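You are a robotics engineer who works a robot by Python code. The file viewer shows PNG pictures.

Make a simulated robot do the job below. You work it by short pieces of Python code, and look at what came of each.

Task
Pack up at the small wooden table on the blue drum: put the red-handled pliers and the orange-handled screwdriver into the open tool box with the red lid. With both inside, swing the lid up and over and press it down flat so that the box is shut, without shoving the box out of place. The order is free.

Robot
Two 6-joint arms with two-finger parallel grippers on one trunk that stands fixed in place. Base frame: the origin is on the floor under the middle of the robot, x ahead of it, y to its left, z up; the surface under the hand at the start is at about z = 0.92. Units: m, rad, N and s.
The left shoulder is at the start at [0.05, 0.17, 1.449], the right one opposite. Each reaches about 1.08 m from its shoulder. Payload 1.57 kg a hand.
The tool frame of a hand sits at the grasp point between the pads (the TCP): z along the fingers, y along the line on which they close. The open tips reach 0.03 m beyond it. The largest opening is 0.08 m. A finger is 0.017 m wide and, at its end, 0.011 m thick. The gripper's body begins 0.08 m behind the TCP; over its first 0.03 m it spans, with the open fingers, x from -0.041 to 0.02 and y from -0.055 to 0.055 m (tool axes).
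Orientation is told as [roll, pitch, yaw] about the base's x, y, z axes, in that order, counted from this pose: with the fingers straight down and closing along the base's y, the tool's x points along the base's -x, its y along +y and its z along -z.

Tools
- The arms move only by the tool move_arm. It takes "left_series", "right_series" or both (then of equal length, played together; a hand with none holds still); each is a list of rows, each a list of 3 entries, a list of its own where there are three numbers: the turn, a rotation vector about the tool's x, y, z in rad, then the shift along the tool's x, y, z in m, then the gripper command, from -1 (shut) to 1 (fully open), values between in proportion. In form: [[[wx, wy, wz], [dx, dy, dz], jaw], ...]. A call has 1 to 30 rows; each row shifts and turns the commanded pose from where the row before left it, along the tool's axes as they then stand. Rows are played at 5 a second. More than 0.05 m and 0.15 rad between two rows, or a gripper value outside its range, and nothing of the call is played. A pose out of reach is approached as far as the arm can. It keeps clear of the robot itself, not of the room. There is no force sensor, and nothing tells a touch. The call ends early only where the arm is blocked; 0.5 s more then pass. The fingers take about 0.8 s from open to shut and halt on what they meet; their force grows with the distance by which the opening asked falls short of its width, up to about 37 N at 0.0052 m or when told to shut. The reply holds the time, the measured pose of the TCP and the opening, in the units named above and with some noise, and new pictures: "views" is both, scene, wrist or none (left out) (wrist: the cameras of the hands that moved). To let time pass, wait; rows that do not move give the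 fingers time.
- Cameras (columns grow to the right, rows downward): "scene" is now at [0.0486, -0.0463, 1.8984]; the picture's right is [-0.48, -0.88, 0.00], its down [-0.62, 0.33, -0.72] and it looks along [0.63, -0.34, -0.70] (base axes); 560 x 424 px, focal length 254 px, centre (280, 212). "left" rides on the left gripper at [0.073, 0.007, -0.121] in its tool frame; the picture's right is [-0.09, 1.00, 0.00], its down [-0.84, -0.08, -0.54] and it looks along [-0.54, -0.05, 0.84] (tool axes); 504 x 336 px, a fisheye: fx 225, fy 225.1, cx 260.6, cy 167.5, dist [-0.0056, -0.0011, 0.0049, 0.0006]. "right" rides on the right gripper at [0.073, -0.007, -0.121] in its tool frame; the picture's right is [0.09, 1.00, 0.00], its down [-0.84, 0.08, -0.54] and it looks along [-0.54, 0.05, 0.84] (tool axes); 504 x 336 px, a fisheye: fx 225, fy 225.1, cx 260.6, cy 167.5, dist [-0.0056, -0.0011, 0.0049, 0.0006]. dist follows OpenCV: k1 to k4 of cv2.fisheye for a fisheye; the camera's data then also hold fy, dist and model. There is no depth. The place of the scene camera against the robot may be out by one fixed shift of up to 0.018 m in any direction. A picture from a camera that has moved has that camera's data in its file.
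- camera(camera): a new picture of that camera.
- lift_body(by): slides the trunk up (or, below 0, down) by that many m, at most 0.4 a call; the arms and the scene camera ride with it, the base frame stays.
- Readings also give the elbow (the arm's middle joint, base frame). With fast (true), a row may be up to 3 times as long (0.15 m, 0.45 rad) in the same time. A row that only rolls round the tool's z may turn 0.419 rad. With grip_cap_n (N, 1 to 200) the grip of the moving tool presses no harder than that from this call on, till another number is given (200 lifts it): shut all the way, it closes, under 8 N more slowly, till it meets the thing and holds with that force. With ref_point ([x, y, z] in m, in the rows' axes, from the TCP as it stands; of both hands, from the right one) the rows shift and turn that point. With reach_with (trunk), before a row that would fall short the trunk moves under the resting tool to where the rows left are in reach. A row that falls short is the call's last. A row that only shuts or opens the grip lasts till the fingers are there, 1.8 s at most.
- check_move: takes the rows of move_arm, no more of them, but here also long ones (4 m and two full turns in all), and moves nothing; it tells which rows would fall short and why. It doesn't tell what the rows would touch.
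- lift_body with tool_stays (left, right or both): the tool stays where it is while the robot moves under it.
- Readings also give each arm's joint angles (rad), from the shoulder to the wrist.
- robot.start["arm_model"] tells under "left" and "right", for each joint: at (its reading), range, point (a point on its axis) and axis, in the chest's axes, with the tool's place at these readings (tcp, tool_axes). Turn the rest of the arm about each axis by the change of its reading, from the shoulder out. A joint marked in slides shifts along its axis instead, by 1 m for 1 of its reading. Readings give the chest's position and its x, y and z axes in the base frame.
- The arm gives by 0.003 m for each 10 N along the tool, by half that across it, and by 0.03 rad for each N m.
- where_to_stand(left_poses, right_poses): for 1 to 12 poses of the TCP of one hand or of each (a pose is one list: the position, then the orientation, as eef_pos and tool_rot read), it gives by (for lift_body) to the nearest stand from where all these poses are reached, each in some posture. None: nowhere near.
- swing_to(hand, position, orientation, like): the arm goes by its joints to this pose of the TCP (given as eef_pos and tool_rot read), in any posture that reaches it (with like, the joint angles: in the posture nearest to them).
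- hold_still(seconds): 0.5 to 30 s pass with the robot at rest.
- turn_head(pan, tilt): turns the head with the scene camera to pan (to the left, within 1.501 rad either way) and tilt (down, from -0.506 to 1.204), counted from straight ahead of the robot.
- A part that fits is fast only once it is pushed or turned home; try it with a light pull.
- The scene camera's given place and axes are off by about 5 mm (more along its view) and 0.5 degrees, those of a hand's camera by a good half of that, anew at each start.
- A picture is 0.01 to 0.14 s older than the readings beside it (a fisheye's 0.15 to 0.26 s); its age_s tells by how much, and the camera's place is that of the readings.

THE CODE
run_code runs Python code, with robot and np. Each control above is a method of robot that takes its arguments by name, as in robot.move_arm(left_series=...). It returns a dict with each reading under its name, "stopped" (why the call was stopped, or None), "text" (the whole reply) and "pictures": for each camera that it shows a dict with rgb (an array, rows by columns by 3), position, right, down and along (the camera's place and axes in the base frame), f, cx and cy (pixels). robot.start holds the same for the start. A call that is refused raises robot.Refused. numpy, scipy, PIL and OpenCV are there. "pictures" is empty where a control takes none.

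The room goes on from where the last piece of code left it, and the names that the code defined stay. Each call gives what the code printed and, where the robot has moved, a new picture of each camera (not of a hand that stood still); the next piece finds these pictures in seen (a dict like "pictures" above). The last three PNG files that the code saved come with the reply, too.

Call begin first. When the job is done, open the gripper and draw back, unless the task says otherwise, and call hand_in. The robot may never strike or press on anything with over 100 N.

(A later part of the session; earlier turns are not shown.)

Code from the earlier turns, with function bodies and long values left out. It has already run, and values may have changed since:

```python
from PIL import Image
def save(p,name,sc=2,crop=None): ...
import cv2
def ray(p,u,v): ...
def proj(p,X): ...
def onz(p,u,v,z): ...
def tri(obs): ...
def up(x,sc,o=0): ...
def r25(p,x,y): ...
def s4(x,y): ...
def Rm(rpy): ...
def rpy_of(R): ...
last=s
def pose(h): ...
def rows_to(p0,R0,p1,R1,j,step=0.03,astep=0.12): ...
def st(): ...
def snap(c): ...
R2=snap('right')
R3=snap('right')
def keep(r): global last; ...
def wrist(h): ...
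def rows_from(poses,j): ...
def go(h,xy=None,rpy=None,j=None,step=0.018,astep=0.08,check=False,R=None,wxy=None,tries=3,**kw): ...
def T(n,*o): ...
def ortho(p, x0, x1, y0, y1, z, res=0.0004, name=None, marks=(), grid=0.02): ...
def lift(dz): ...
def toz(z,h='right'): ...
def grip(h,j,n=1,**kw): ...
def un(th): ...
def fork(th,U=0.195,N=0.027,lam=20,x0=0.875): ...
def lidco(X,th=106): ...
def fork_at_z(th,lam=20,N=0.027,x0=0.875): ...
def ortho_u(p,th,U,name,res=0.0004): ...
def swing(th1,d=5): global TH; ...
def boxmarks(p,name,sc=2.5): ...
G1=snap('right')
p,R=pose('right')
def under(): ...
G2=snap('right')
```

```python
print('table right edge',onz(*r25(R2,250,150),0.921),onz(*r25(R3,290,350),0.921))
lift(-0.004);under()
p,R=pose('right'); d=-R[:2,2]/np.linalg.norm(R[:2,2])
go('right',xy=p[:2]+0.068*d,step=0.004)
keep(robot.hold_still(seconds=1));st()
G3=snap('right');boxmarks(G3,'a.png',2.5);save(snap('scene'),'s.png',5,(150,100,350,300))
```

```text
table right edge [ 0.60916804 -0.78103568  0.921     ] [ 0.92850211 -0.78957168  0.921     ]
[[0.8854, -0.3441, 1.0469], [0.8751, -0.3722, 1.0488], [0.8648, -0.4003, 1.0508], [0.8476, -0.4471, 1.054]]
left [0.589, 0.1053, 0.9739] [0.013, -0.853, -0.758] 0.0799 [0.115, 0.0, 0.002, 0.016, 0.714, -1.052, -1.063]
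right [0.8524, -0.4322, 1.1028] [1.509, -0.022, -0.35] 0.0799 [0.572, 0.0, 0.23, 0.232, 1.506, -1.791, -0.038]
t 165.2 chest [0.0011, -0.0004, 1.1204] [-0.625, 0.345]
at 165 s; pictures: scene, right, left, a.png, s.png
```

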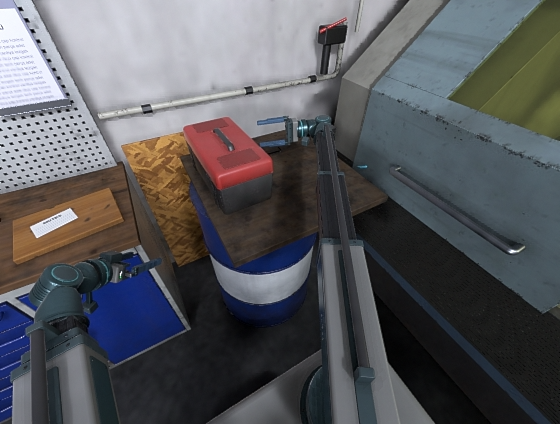

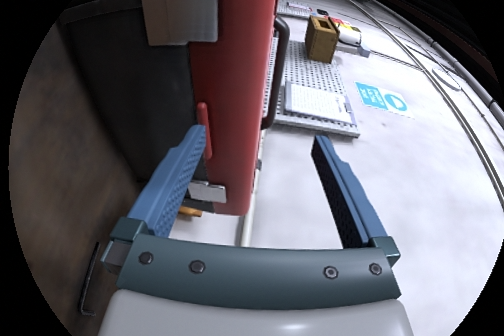

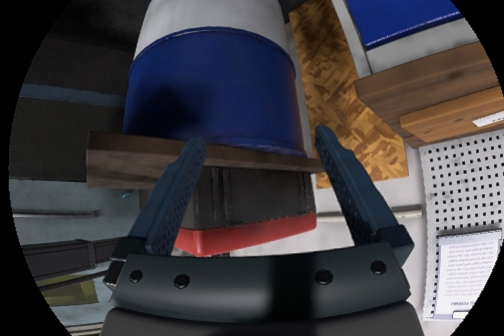

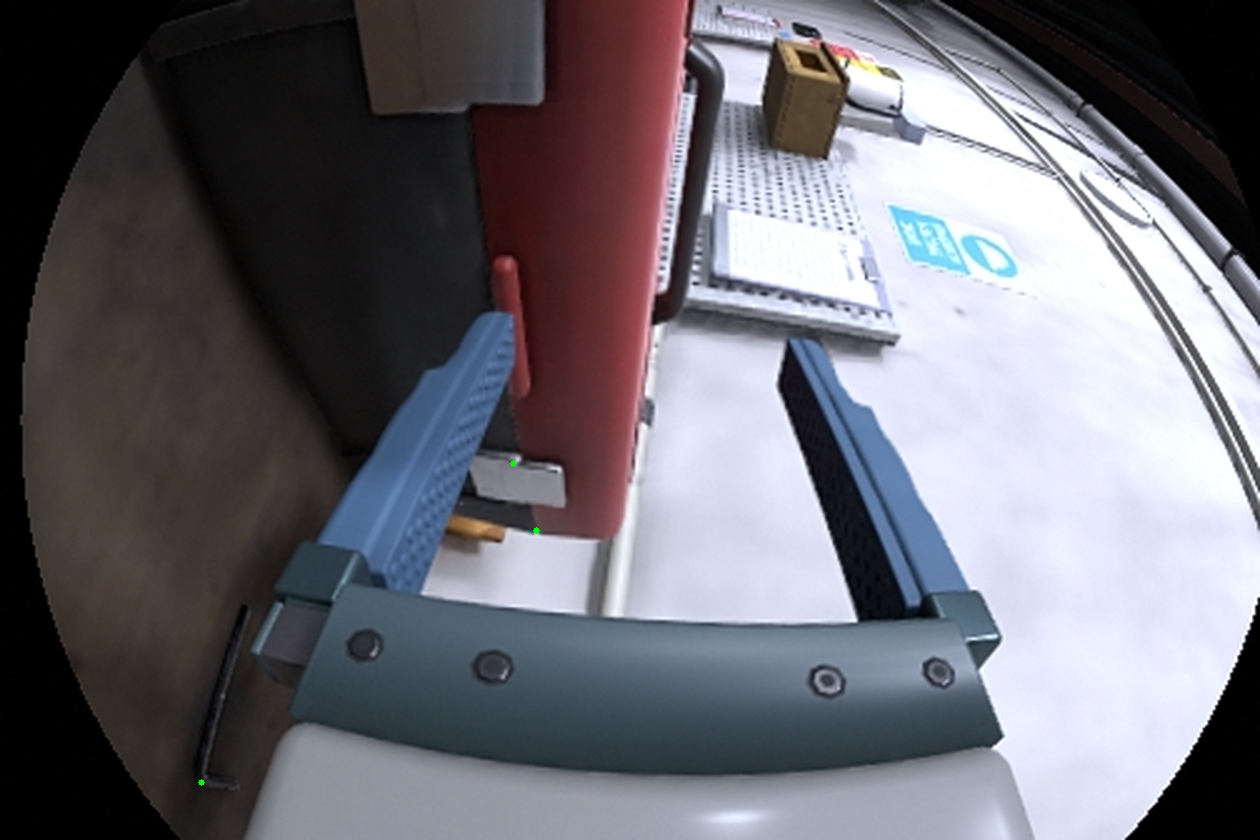

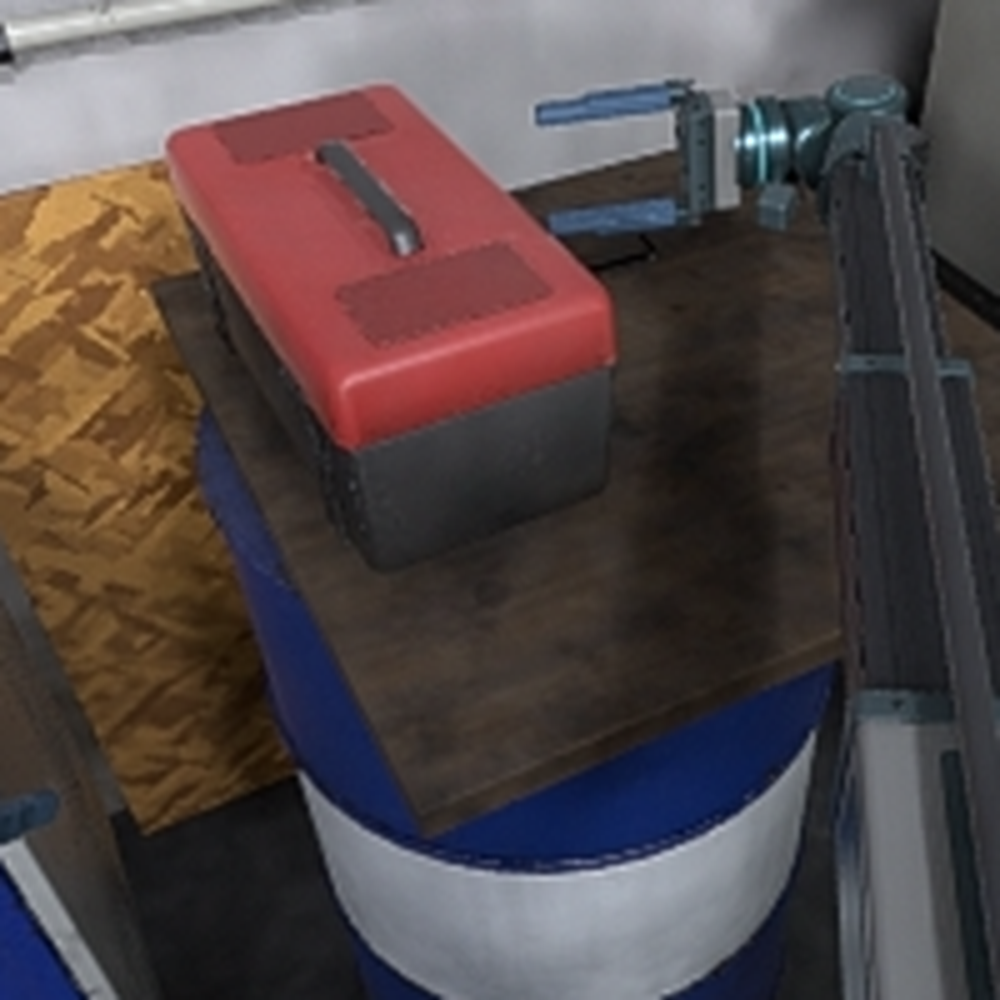

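```python
lift(0.30)
go('left',wxy=[0.47,0.24],rpy=[0,0,0])
go('right',wxy=[0.78,-0.50],rpy=[0,0,0],j=-1)
go('right',[0.88,-0.345],[0,0,0]);keep(robot.hold_still(seconds=0.5));st()
H1=snap('right');save(H1,'a.png',2.5)
toz(1.15);go('right',[0.88,-0.345],[0,0,0]);keep(robot.hold_still(seconds=0.5));st()
H2=snap('right');save(H2,'b.png',2.5)
ortho(H1,0.72,1.12,-0.42,-0.12,1.097,res=0.0006,name='c.png',marks=[(0.88,-0.345)],grid=0.04);
```

```text
>> right hand out of reach, approached as far as the arm can: row 7 (row 7: the arm is stretched; short by 0.009 m and 0.0 rad)
left [0.472, 0.2392, 1.1985] [0.001, -0.001, 0.001] 0.0799 [0.166, 0.0, 0.007, 0.019, 0.002, -1.569, -0.164]
right [0.8794, -0.3422, 1.1978] [0.006, 0.001, -0.003] 0.0 [0.206, 0.0, 0.222, 0.223, 0.005, -1.573, -0.202]
t 181.2 chest [0.0021, 0.0005, 1.4191] [-0.925, 0.045]
left [0.4731, 0.2397, 1.1509] [0.001, -0.001, 0.001] 0.0799 [0.166, 0.0, 0.007, 0.019, 0.002, -1.569, -0.164]
right [0.881, -0.3433, 1.15] [-0.001, 0.007, 0.005] 0.0 [0.206, 0.0, 0.223, 0.225, -0.003, -1.576, -0.211]
t 183.6 chest [0.0011, 0.0001, 1.3713] [-0.877, 0.093]
at 184 s; pictures: scene, right, left, a.png, b.png, c.png
```

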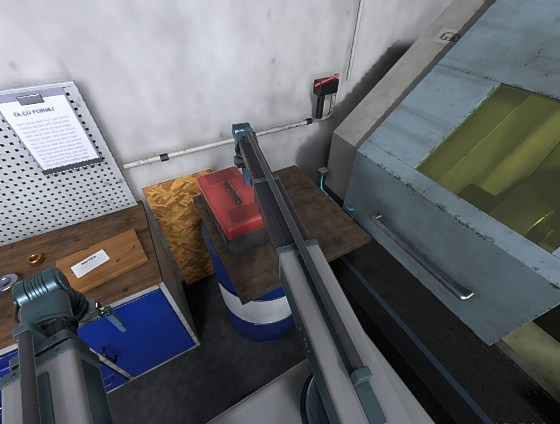

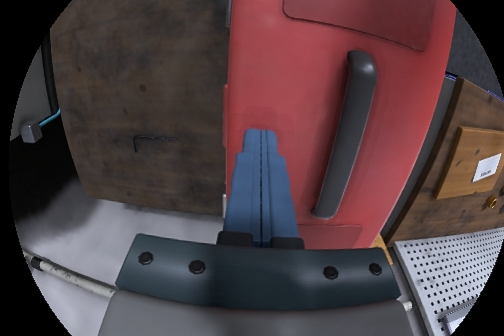

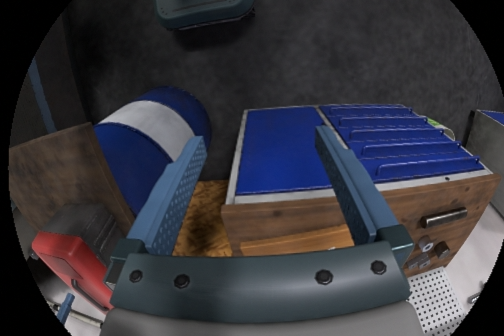

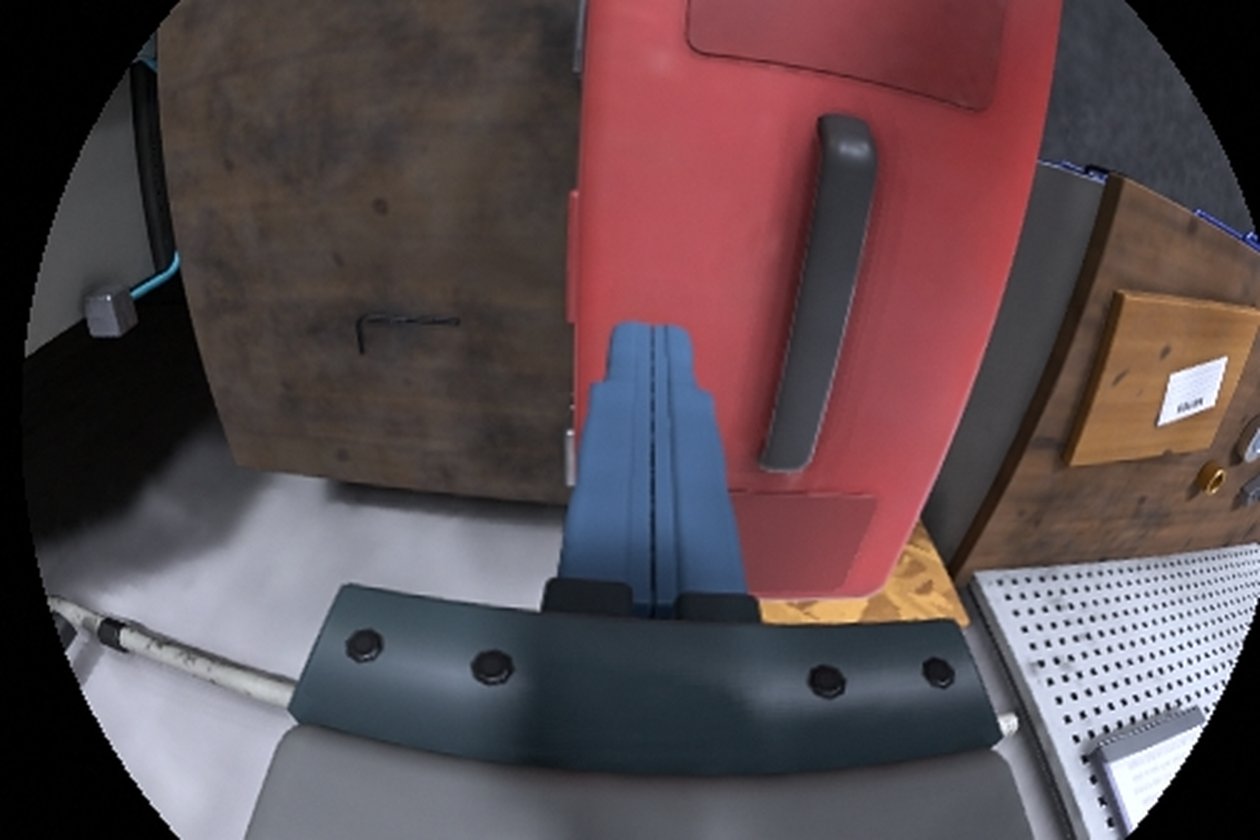

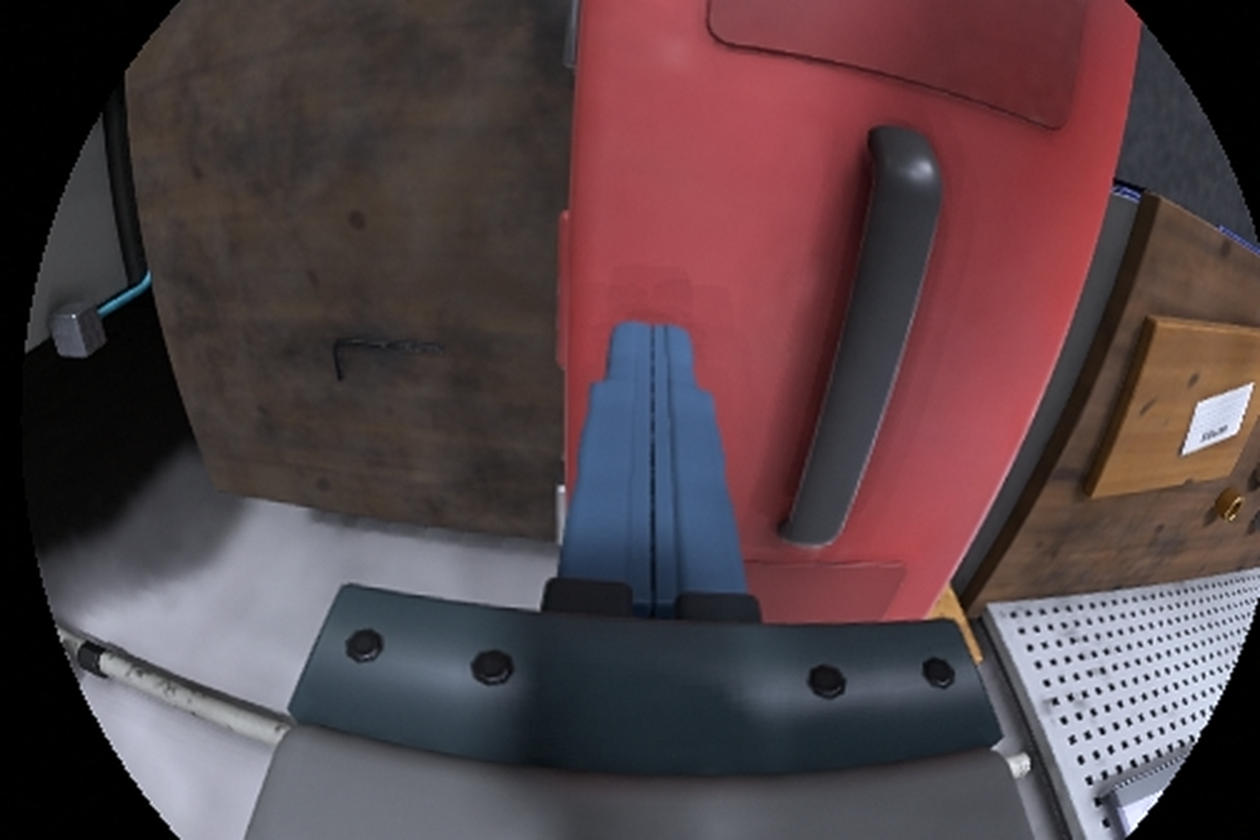

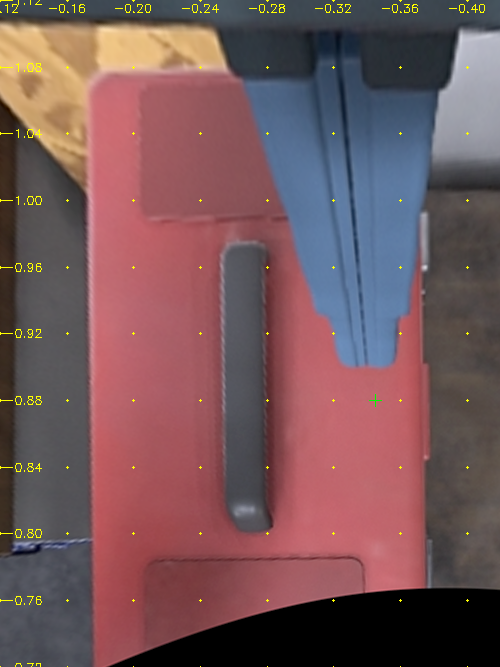

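```python
toz(1.134)
def rd():
    return dict(tr=last['trunk travel left (down, up)'][1],rz=last['right_eef_pos'][2],lz=last['left_eef_pos'][2],ch=last['chest position'][2],rot=last['right_tool_rot'],ax=last['chest axes'][0],xy=last['right_eef_pos'][:2])
print(rd())
base=last['trunk travel left (down, up)'][1]+last['right_eef_pos'][2]
imgs=[]
for k in range(5):
    r=lift(-0.002)
    give=last['trunk travel left (down, up)'][1]+last['right_eef_pos'][2]-base
    print(round(give,4),rd())
    imgs.append(snap('right'))
    if r.get('stopped') or give>0.004: break
Image.fromarray(np.hstack([np.array(Image.fromarray(p['rgb'][0:200,200:400]).resize((400,400),Image.LANCZOS)) for p in imgs[-3:]])).save('a.png')
```

```text
{'tr': 0.109, 'rz': 1.1354, 'lz': 1.1344, 'ch': 1.3555, 'rot': [-0.001, 0.007, 0.005], 'ax': [1.0, 0.0, -0.0017], 'xy': [0.8803, -0.3432]}
-0.0012 {'tr': 0.111, 'rz': 1.1322, 'lz': 1.1342, 'ch': 1.3519, 'rot': [-0.001, 0.007, 0.005], 'ax': [1.0, 0.0, -0.0015], 'xy': [0.88, -0.3435]}
0.0 {'tr': 0.113, 'rz': 1.1314, 'lz': 1.1316, 'ch': 1.3521, 'rot': [-0.001, 0.007, 0.005], 'ax': [1.0, 0.0, -0.0014], 'xy': [0.8806, -0.3443]}
-0.0002 {'tr': 0.115, 'rz': 1.1292, 'lz': 1.1292, 'ch': 1.3505, 'rot': [-0.002, 0.001, 0.006], 'ax': [1.0, 0.0, -0.0005], 'xy': [0.8797, -0.3439]}
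0.0017 {'tr': 0.117, 'rz': 1.1291, 'lz': 1.1271, 'ch': 1.3471, 'rot': [-0.004, -0.001, 0.006], 'ax': [1.0, 0.0001, 0.001], 'xy': [0.8796, -0.3439]}
STOPPED the arm was blocked; the commanded pose is now the measured one
>> stopped: the arm was blocked; the commanded pose is now the measured one
0.0027 {'tr': 0.118, 'rz': 1.1291, 'lz': 1.127, 'ch': 1.3474, 'rot': [-0.009, -0.004, 0.006], 'ax': [1.0, -0.0001, 0.0024], 'xy': [0.8796, -0.3438]}
at 188 s; pictures: scene, right, left, a.png
```

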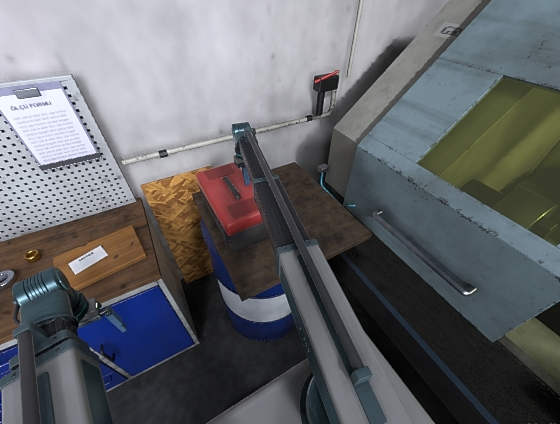

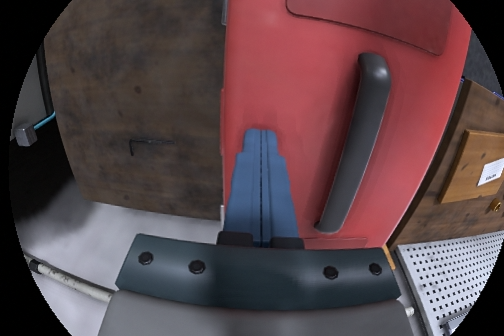

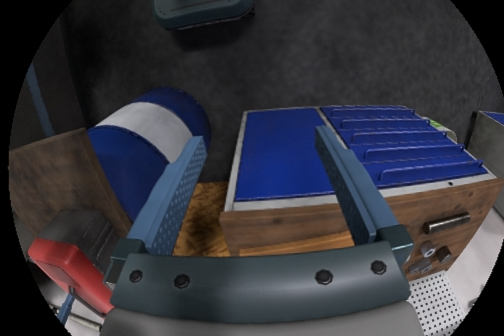

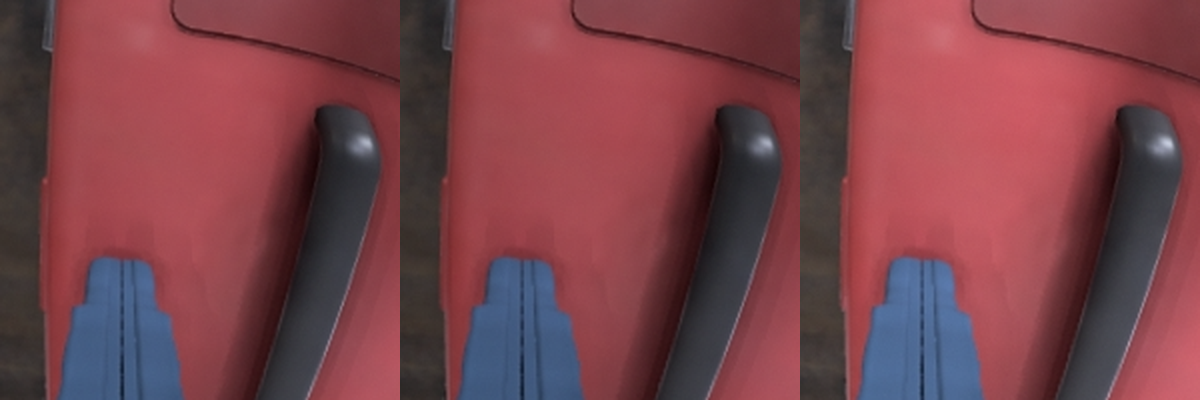

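```python
lift(0.02);lift(0.08)
go('right',[0.52,-0.30],[0,0,0],j=1)
go('right',wxy=[0.445,-0.29],rpy=[0,-0.75,0])
toz(1.07);keep(robot.hold_still(seconds=0.5));st()
K1=snap('right');boxmarks(K1,'a.png',2.5)
# straighten the near end face
res=0.0003
ys=np.arange(-0.14,-0.42,-res); zs=np.arange(1.13,0.90,-res)
Z,Y=np.meshgrid(zs,ys,indexing='ij')
uv=proj(K1,np.stack([np.full_like(Z,0.689),Y,Z],-1)).astype(np.float32)
im=cv2.remap(np.ascontiguousarray(K1['rgb']),uv[...,0],uv[...,1],cv2.INTER_CUBIC)
for z in (0.921,1.043,1.099):
    r_=int((1.13-z)/res)
    for c in range(0,im.shape[1],40): cv2.circle(im,(c,r_),1,(0,255,0),-1)
Image.fromarray(im).save('b.png')
```

```text
left [0.4715, 0.24, 1.0116] [-0.002, -0.003, 0.003] 0.0799 [0.164, 0.0, 0.007, 0.019, 0.002, -1.569, -0.164]
right [0.5914, -0.2894, 1.071] [0.007, -0.749, -0.004] 0.0795 [0.3, 0.0, 0.003, 0.005, 0.272, -0.862, -0.398]
t 201.1 chest [0.0011, -0.0004, 1.2327] [-0.738, 0.232]
at 201 s; pictures: scene, right, left, a.png, b.png
```

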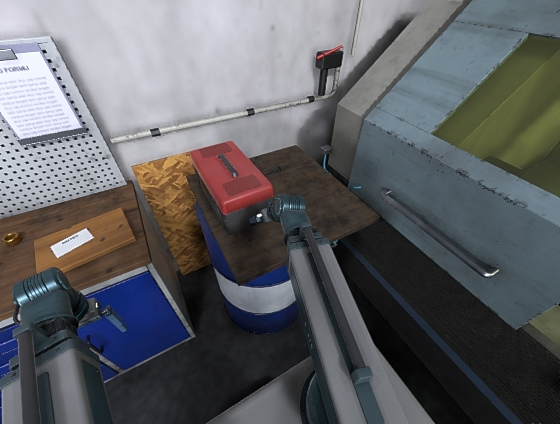

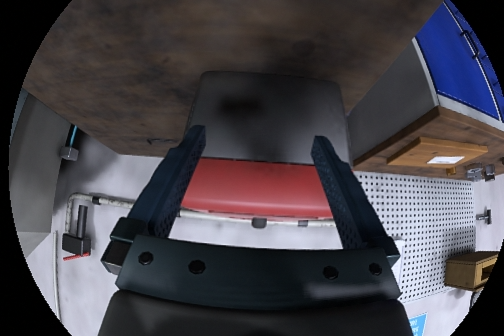

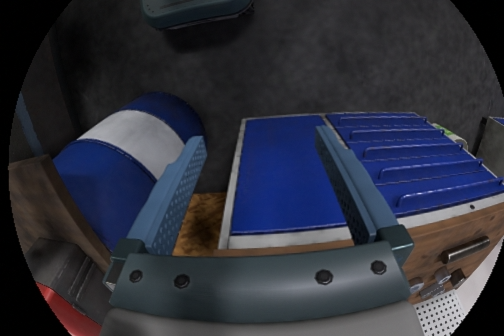

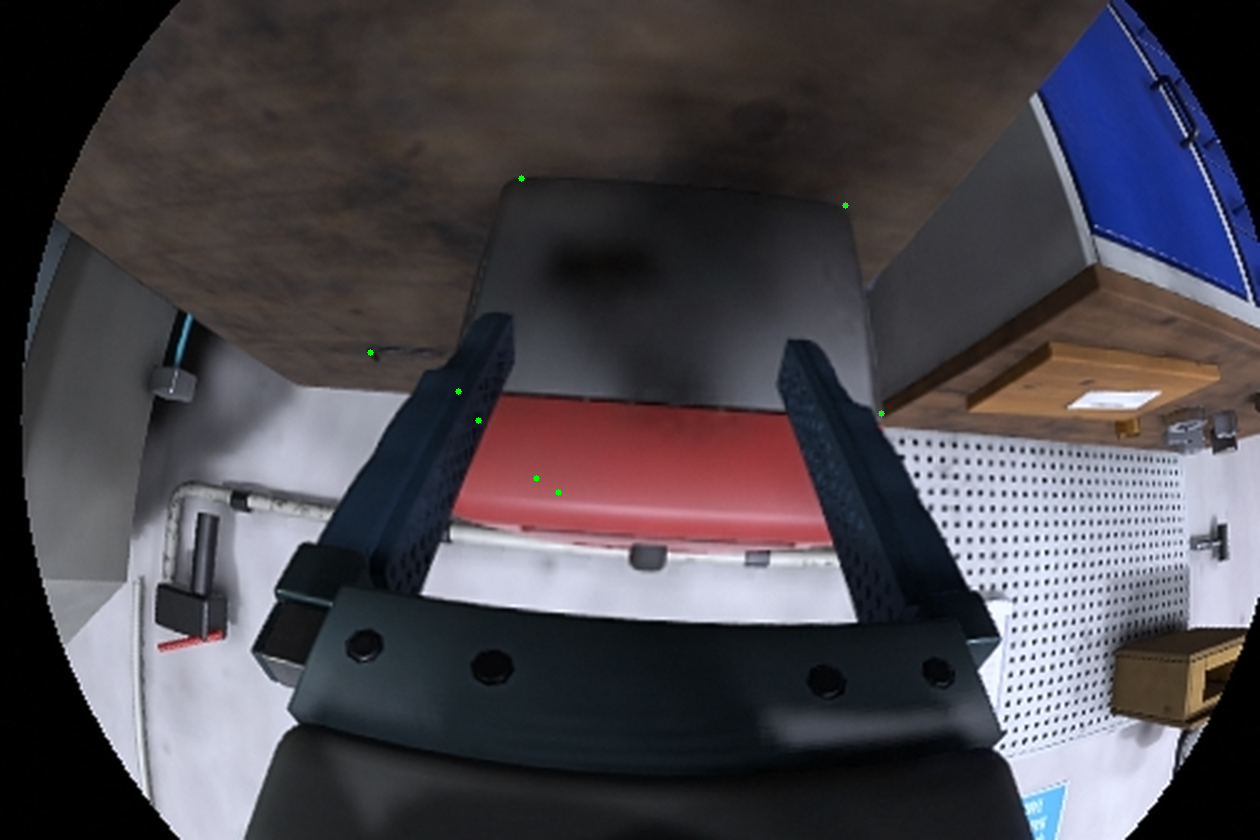

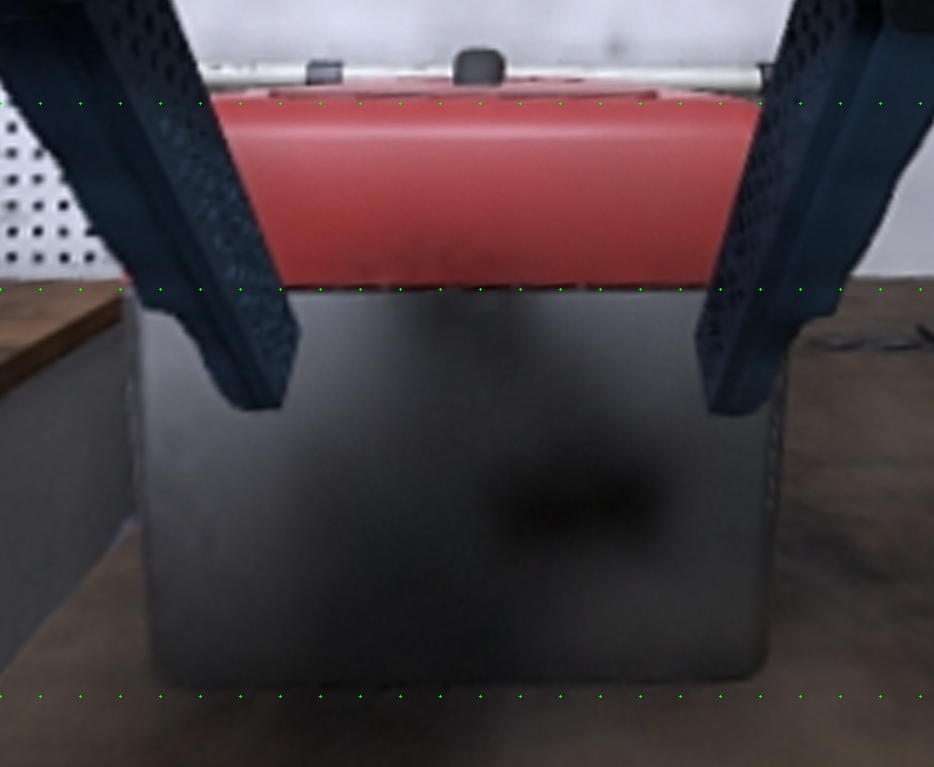

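```python
lift(0.21)
go('right',wxy=[0.47,-0.38],rpy=[0,-0.2,0])
keep(robot.hold_still(seconds=1));st()
boxmarks(snap('right'),'a.png',2.5);save(snap('scene'),'s.png',4,(130,130,400,360))
```

```text
left [0.4704, 0.2404, 1.2217] [-0.002, -0.003, 0.003] 0.0799 [0.166, 0.0, 0.007, 0.019, 0.002, -1.569, -0.164]
right [0.5144, -0.3827, 1.2274] [-0.002, -0.209, 0.002] 0.0795 [0.468, 0.0, 0.033, 0.035, 0.093, -1.384, -0.478]
t 206.9 chest [0.0012, 0.0002, 1.4421] [-0.948, 0.022]
at 207 s; pictures: scene, right, left, a.png, s.png
```

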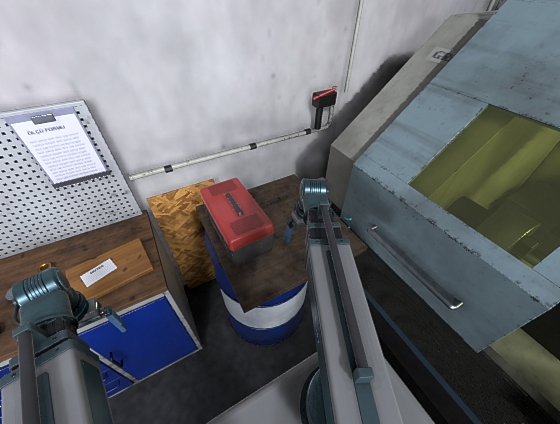

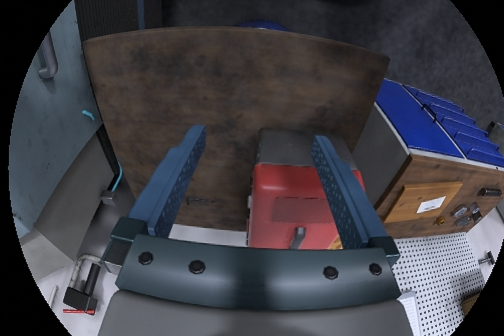

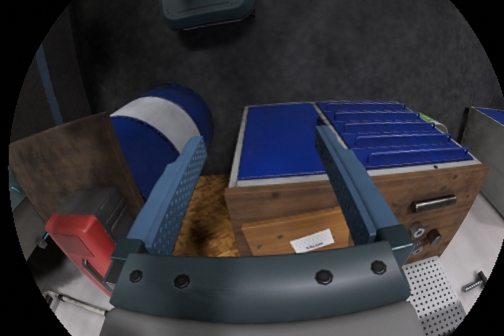

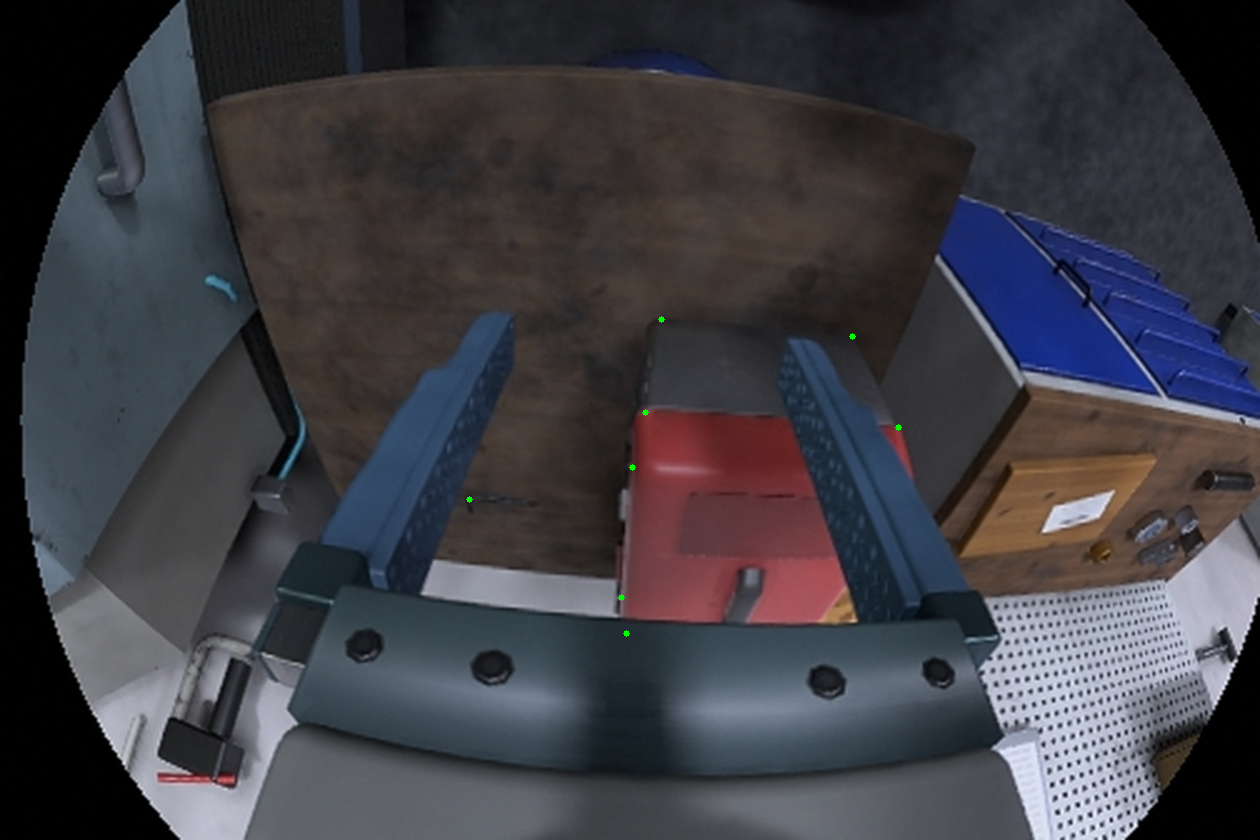

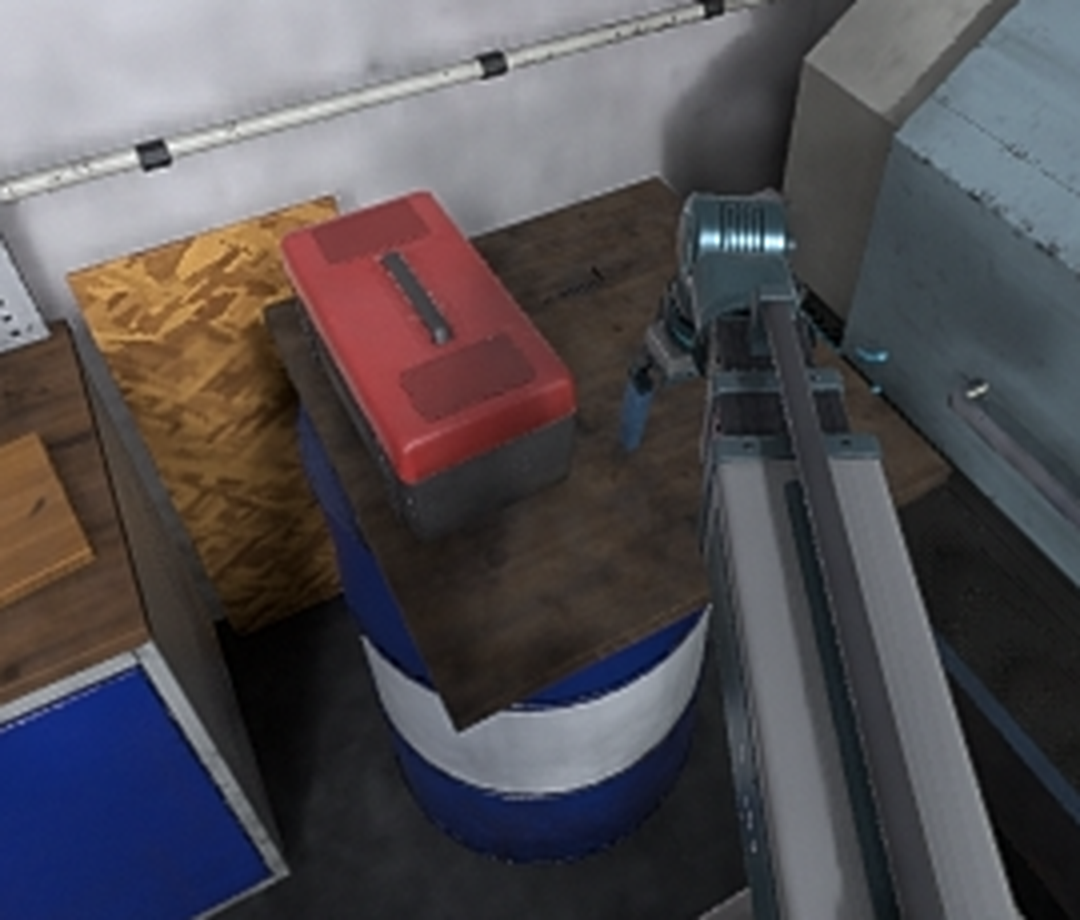

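Request:
hand_in()

```text
Handed in.
```

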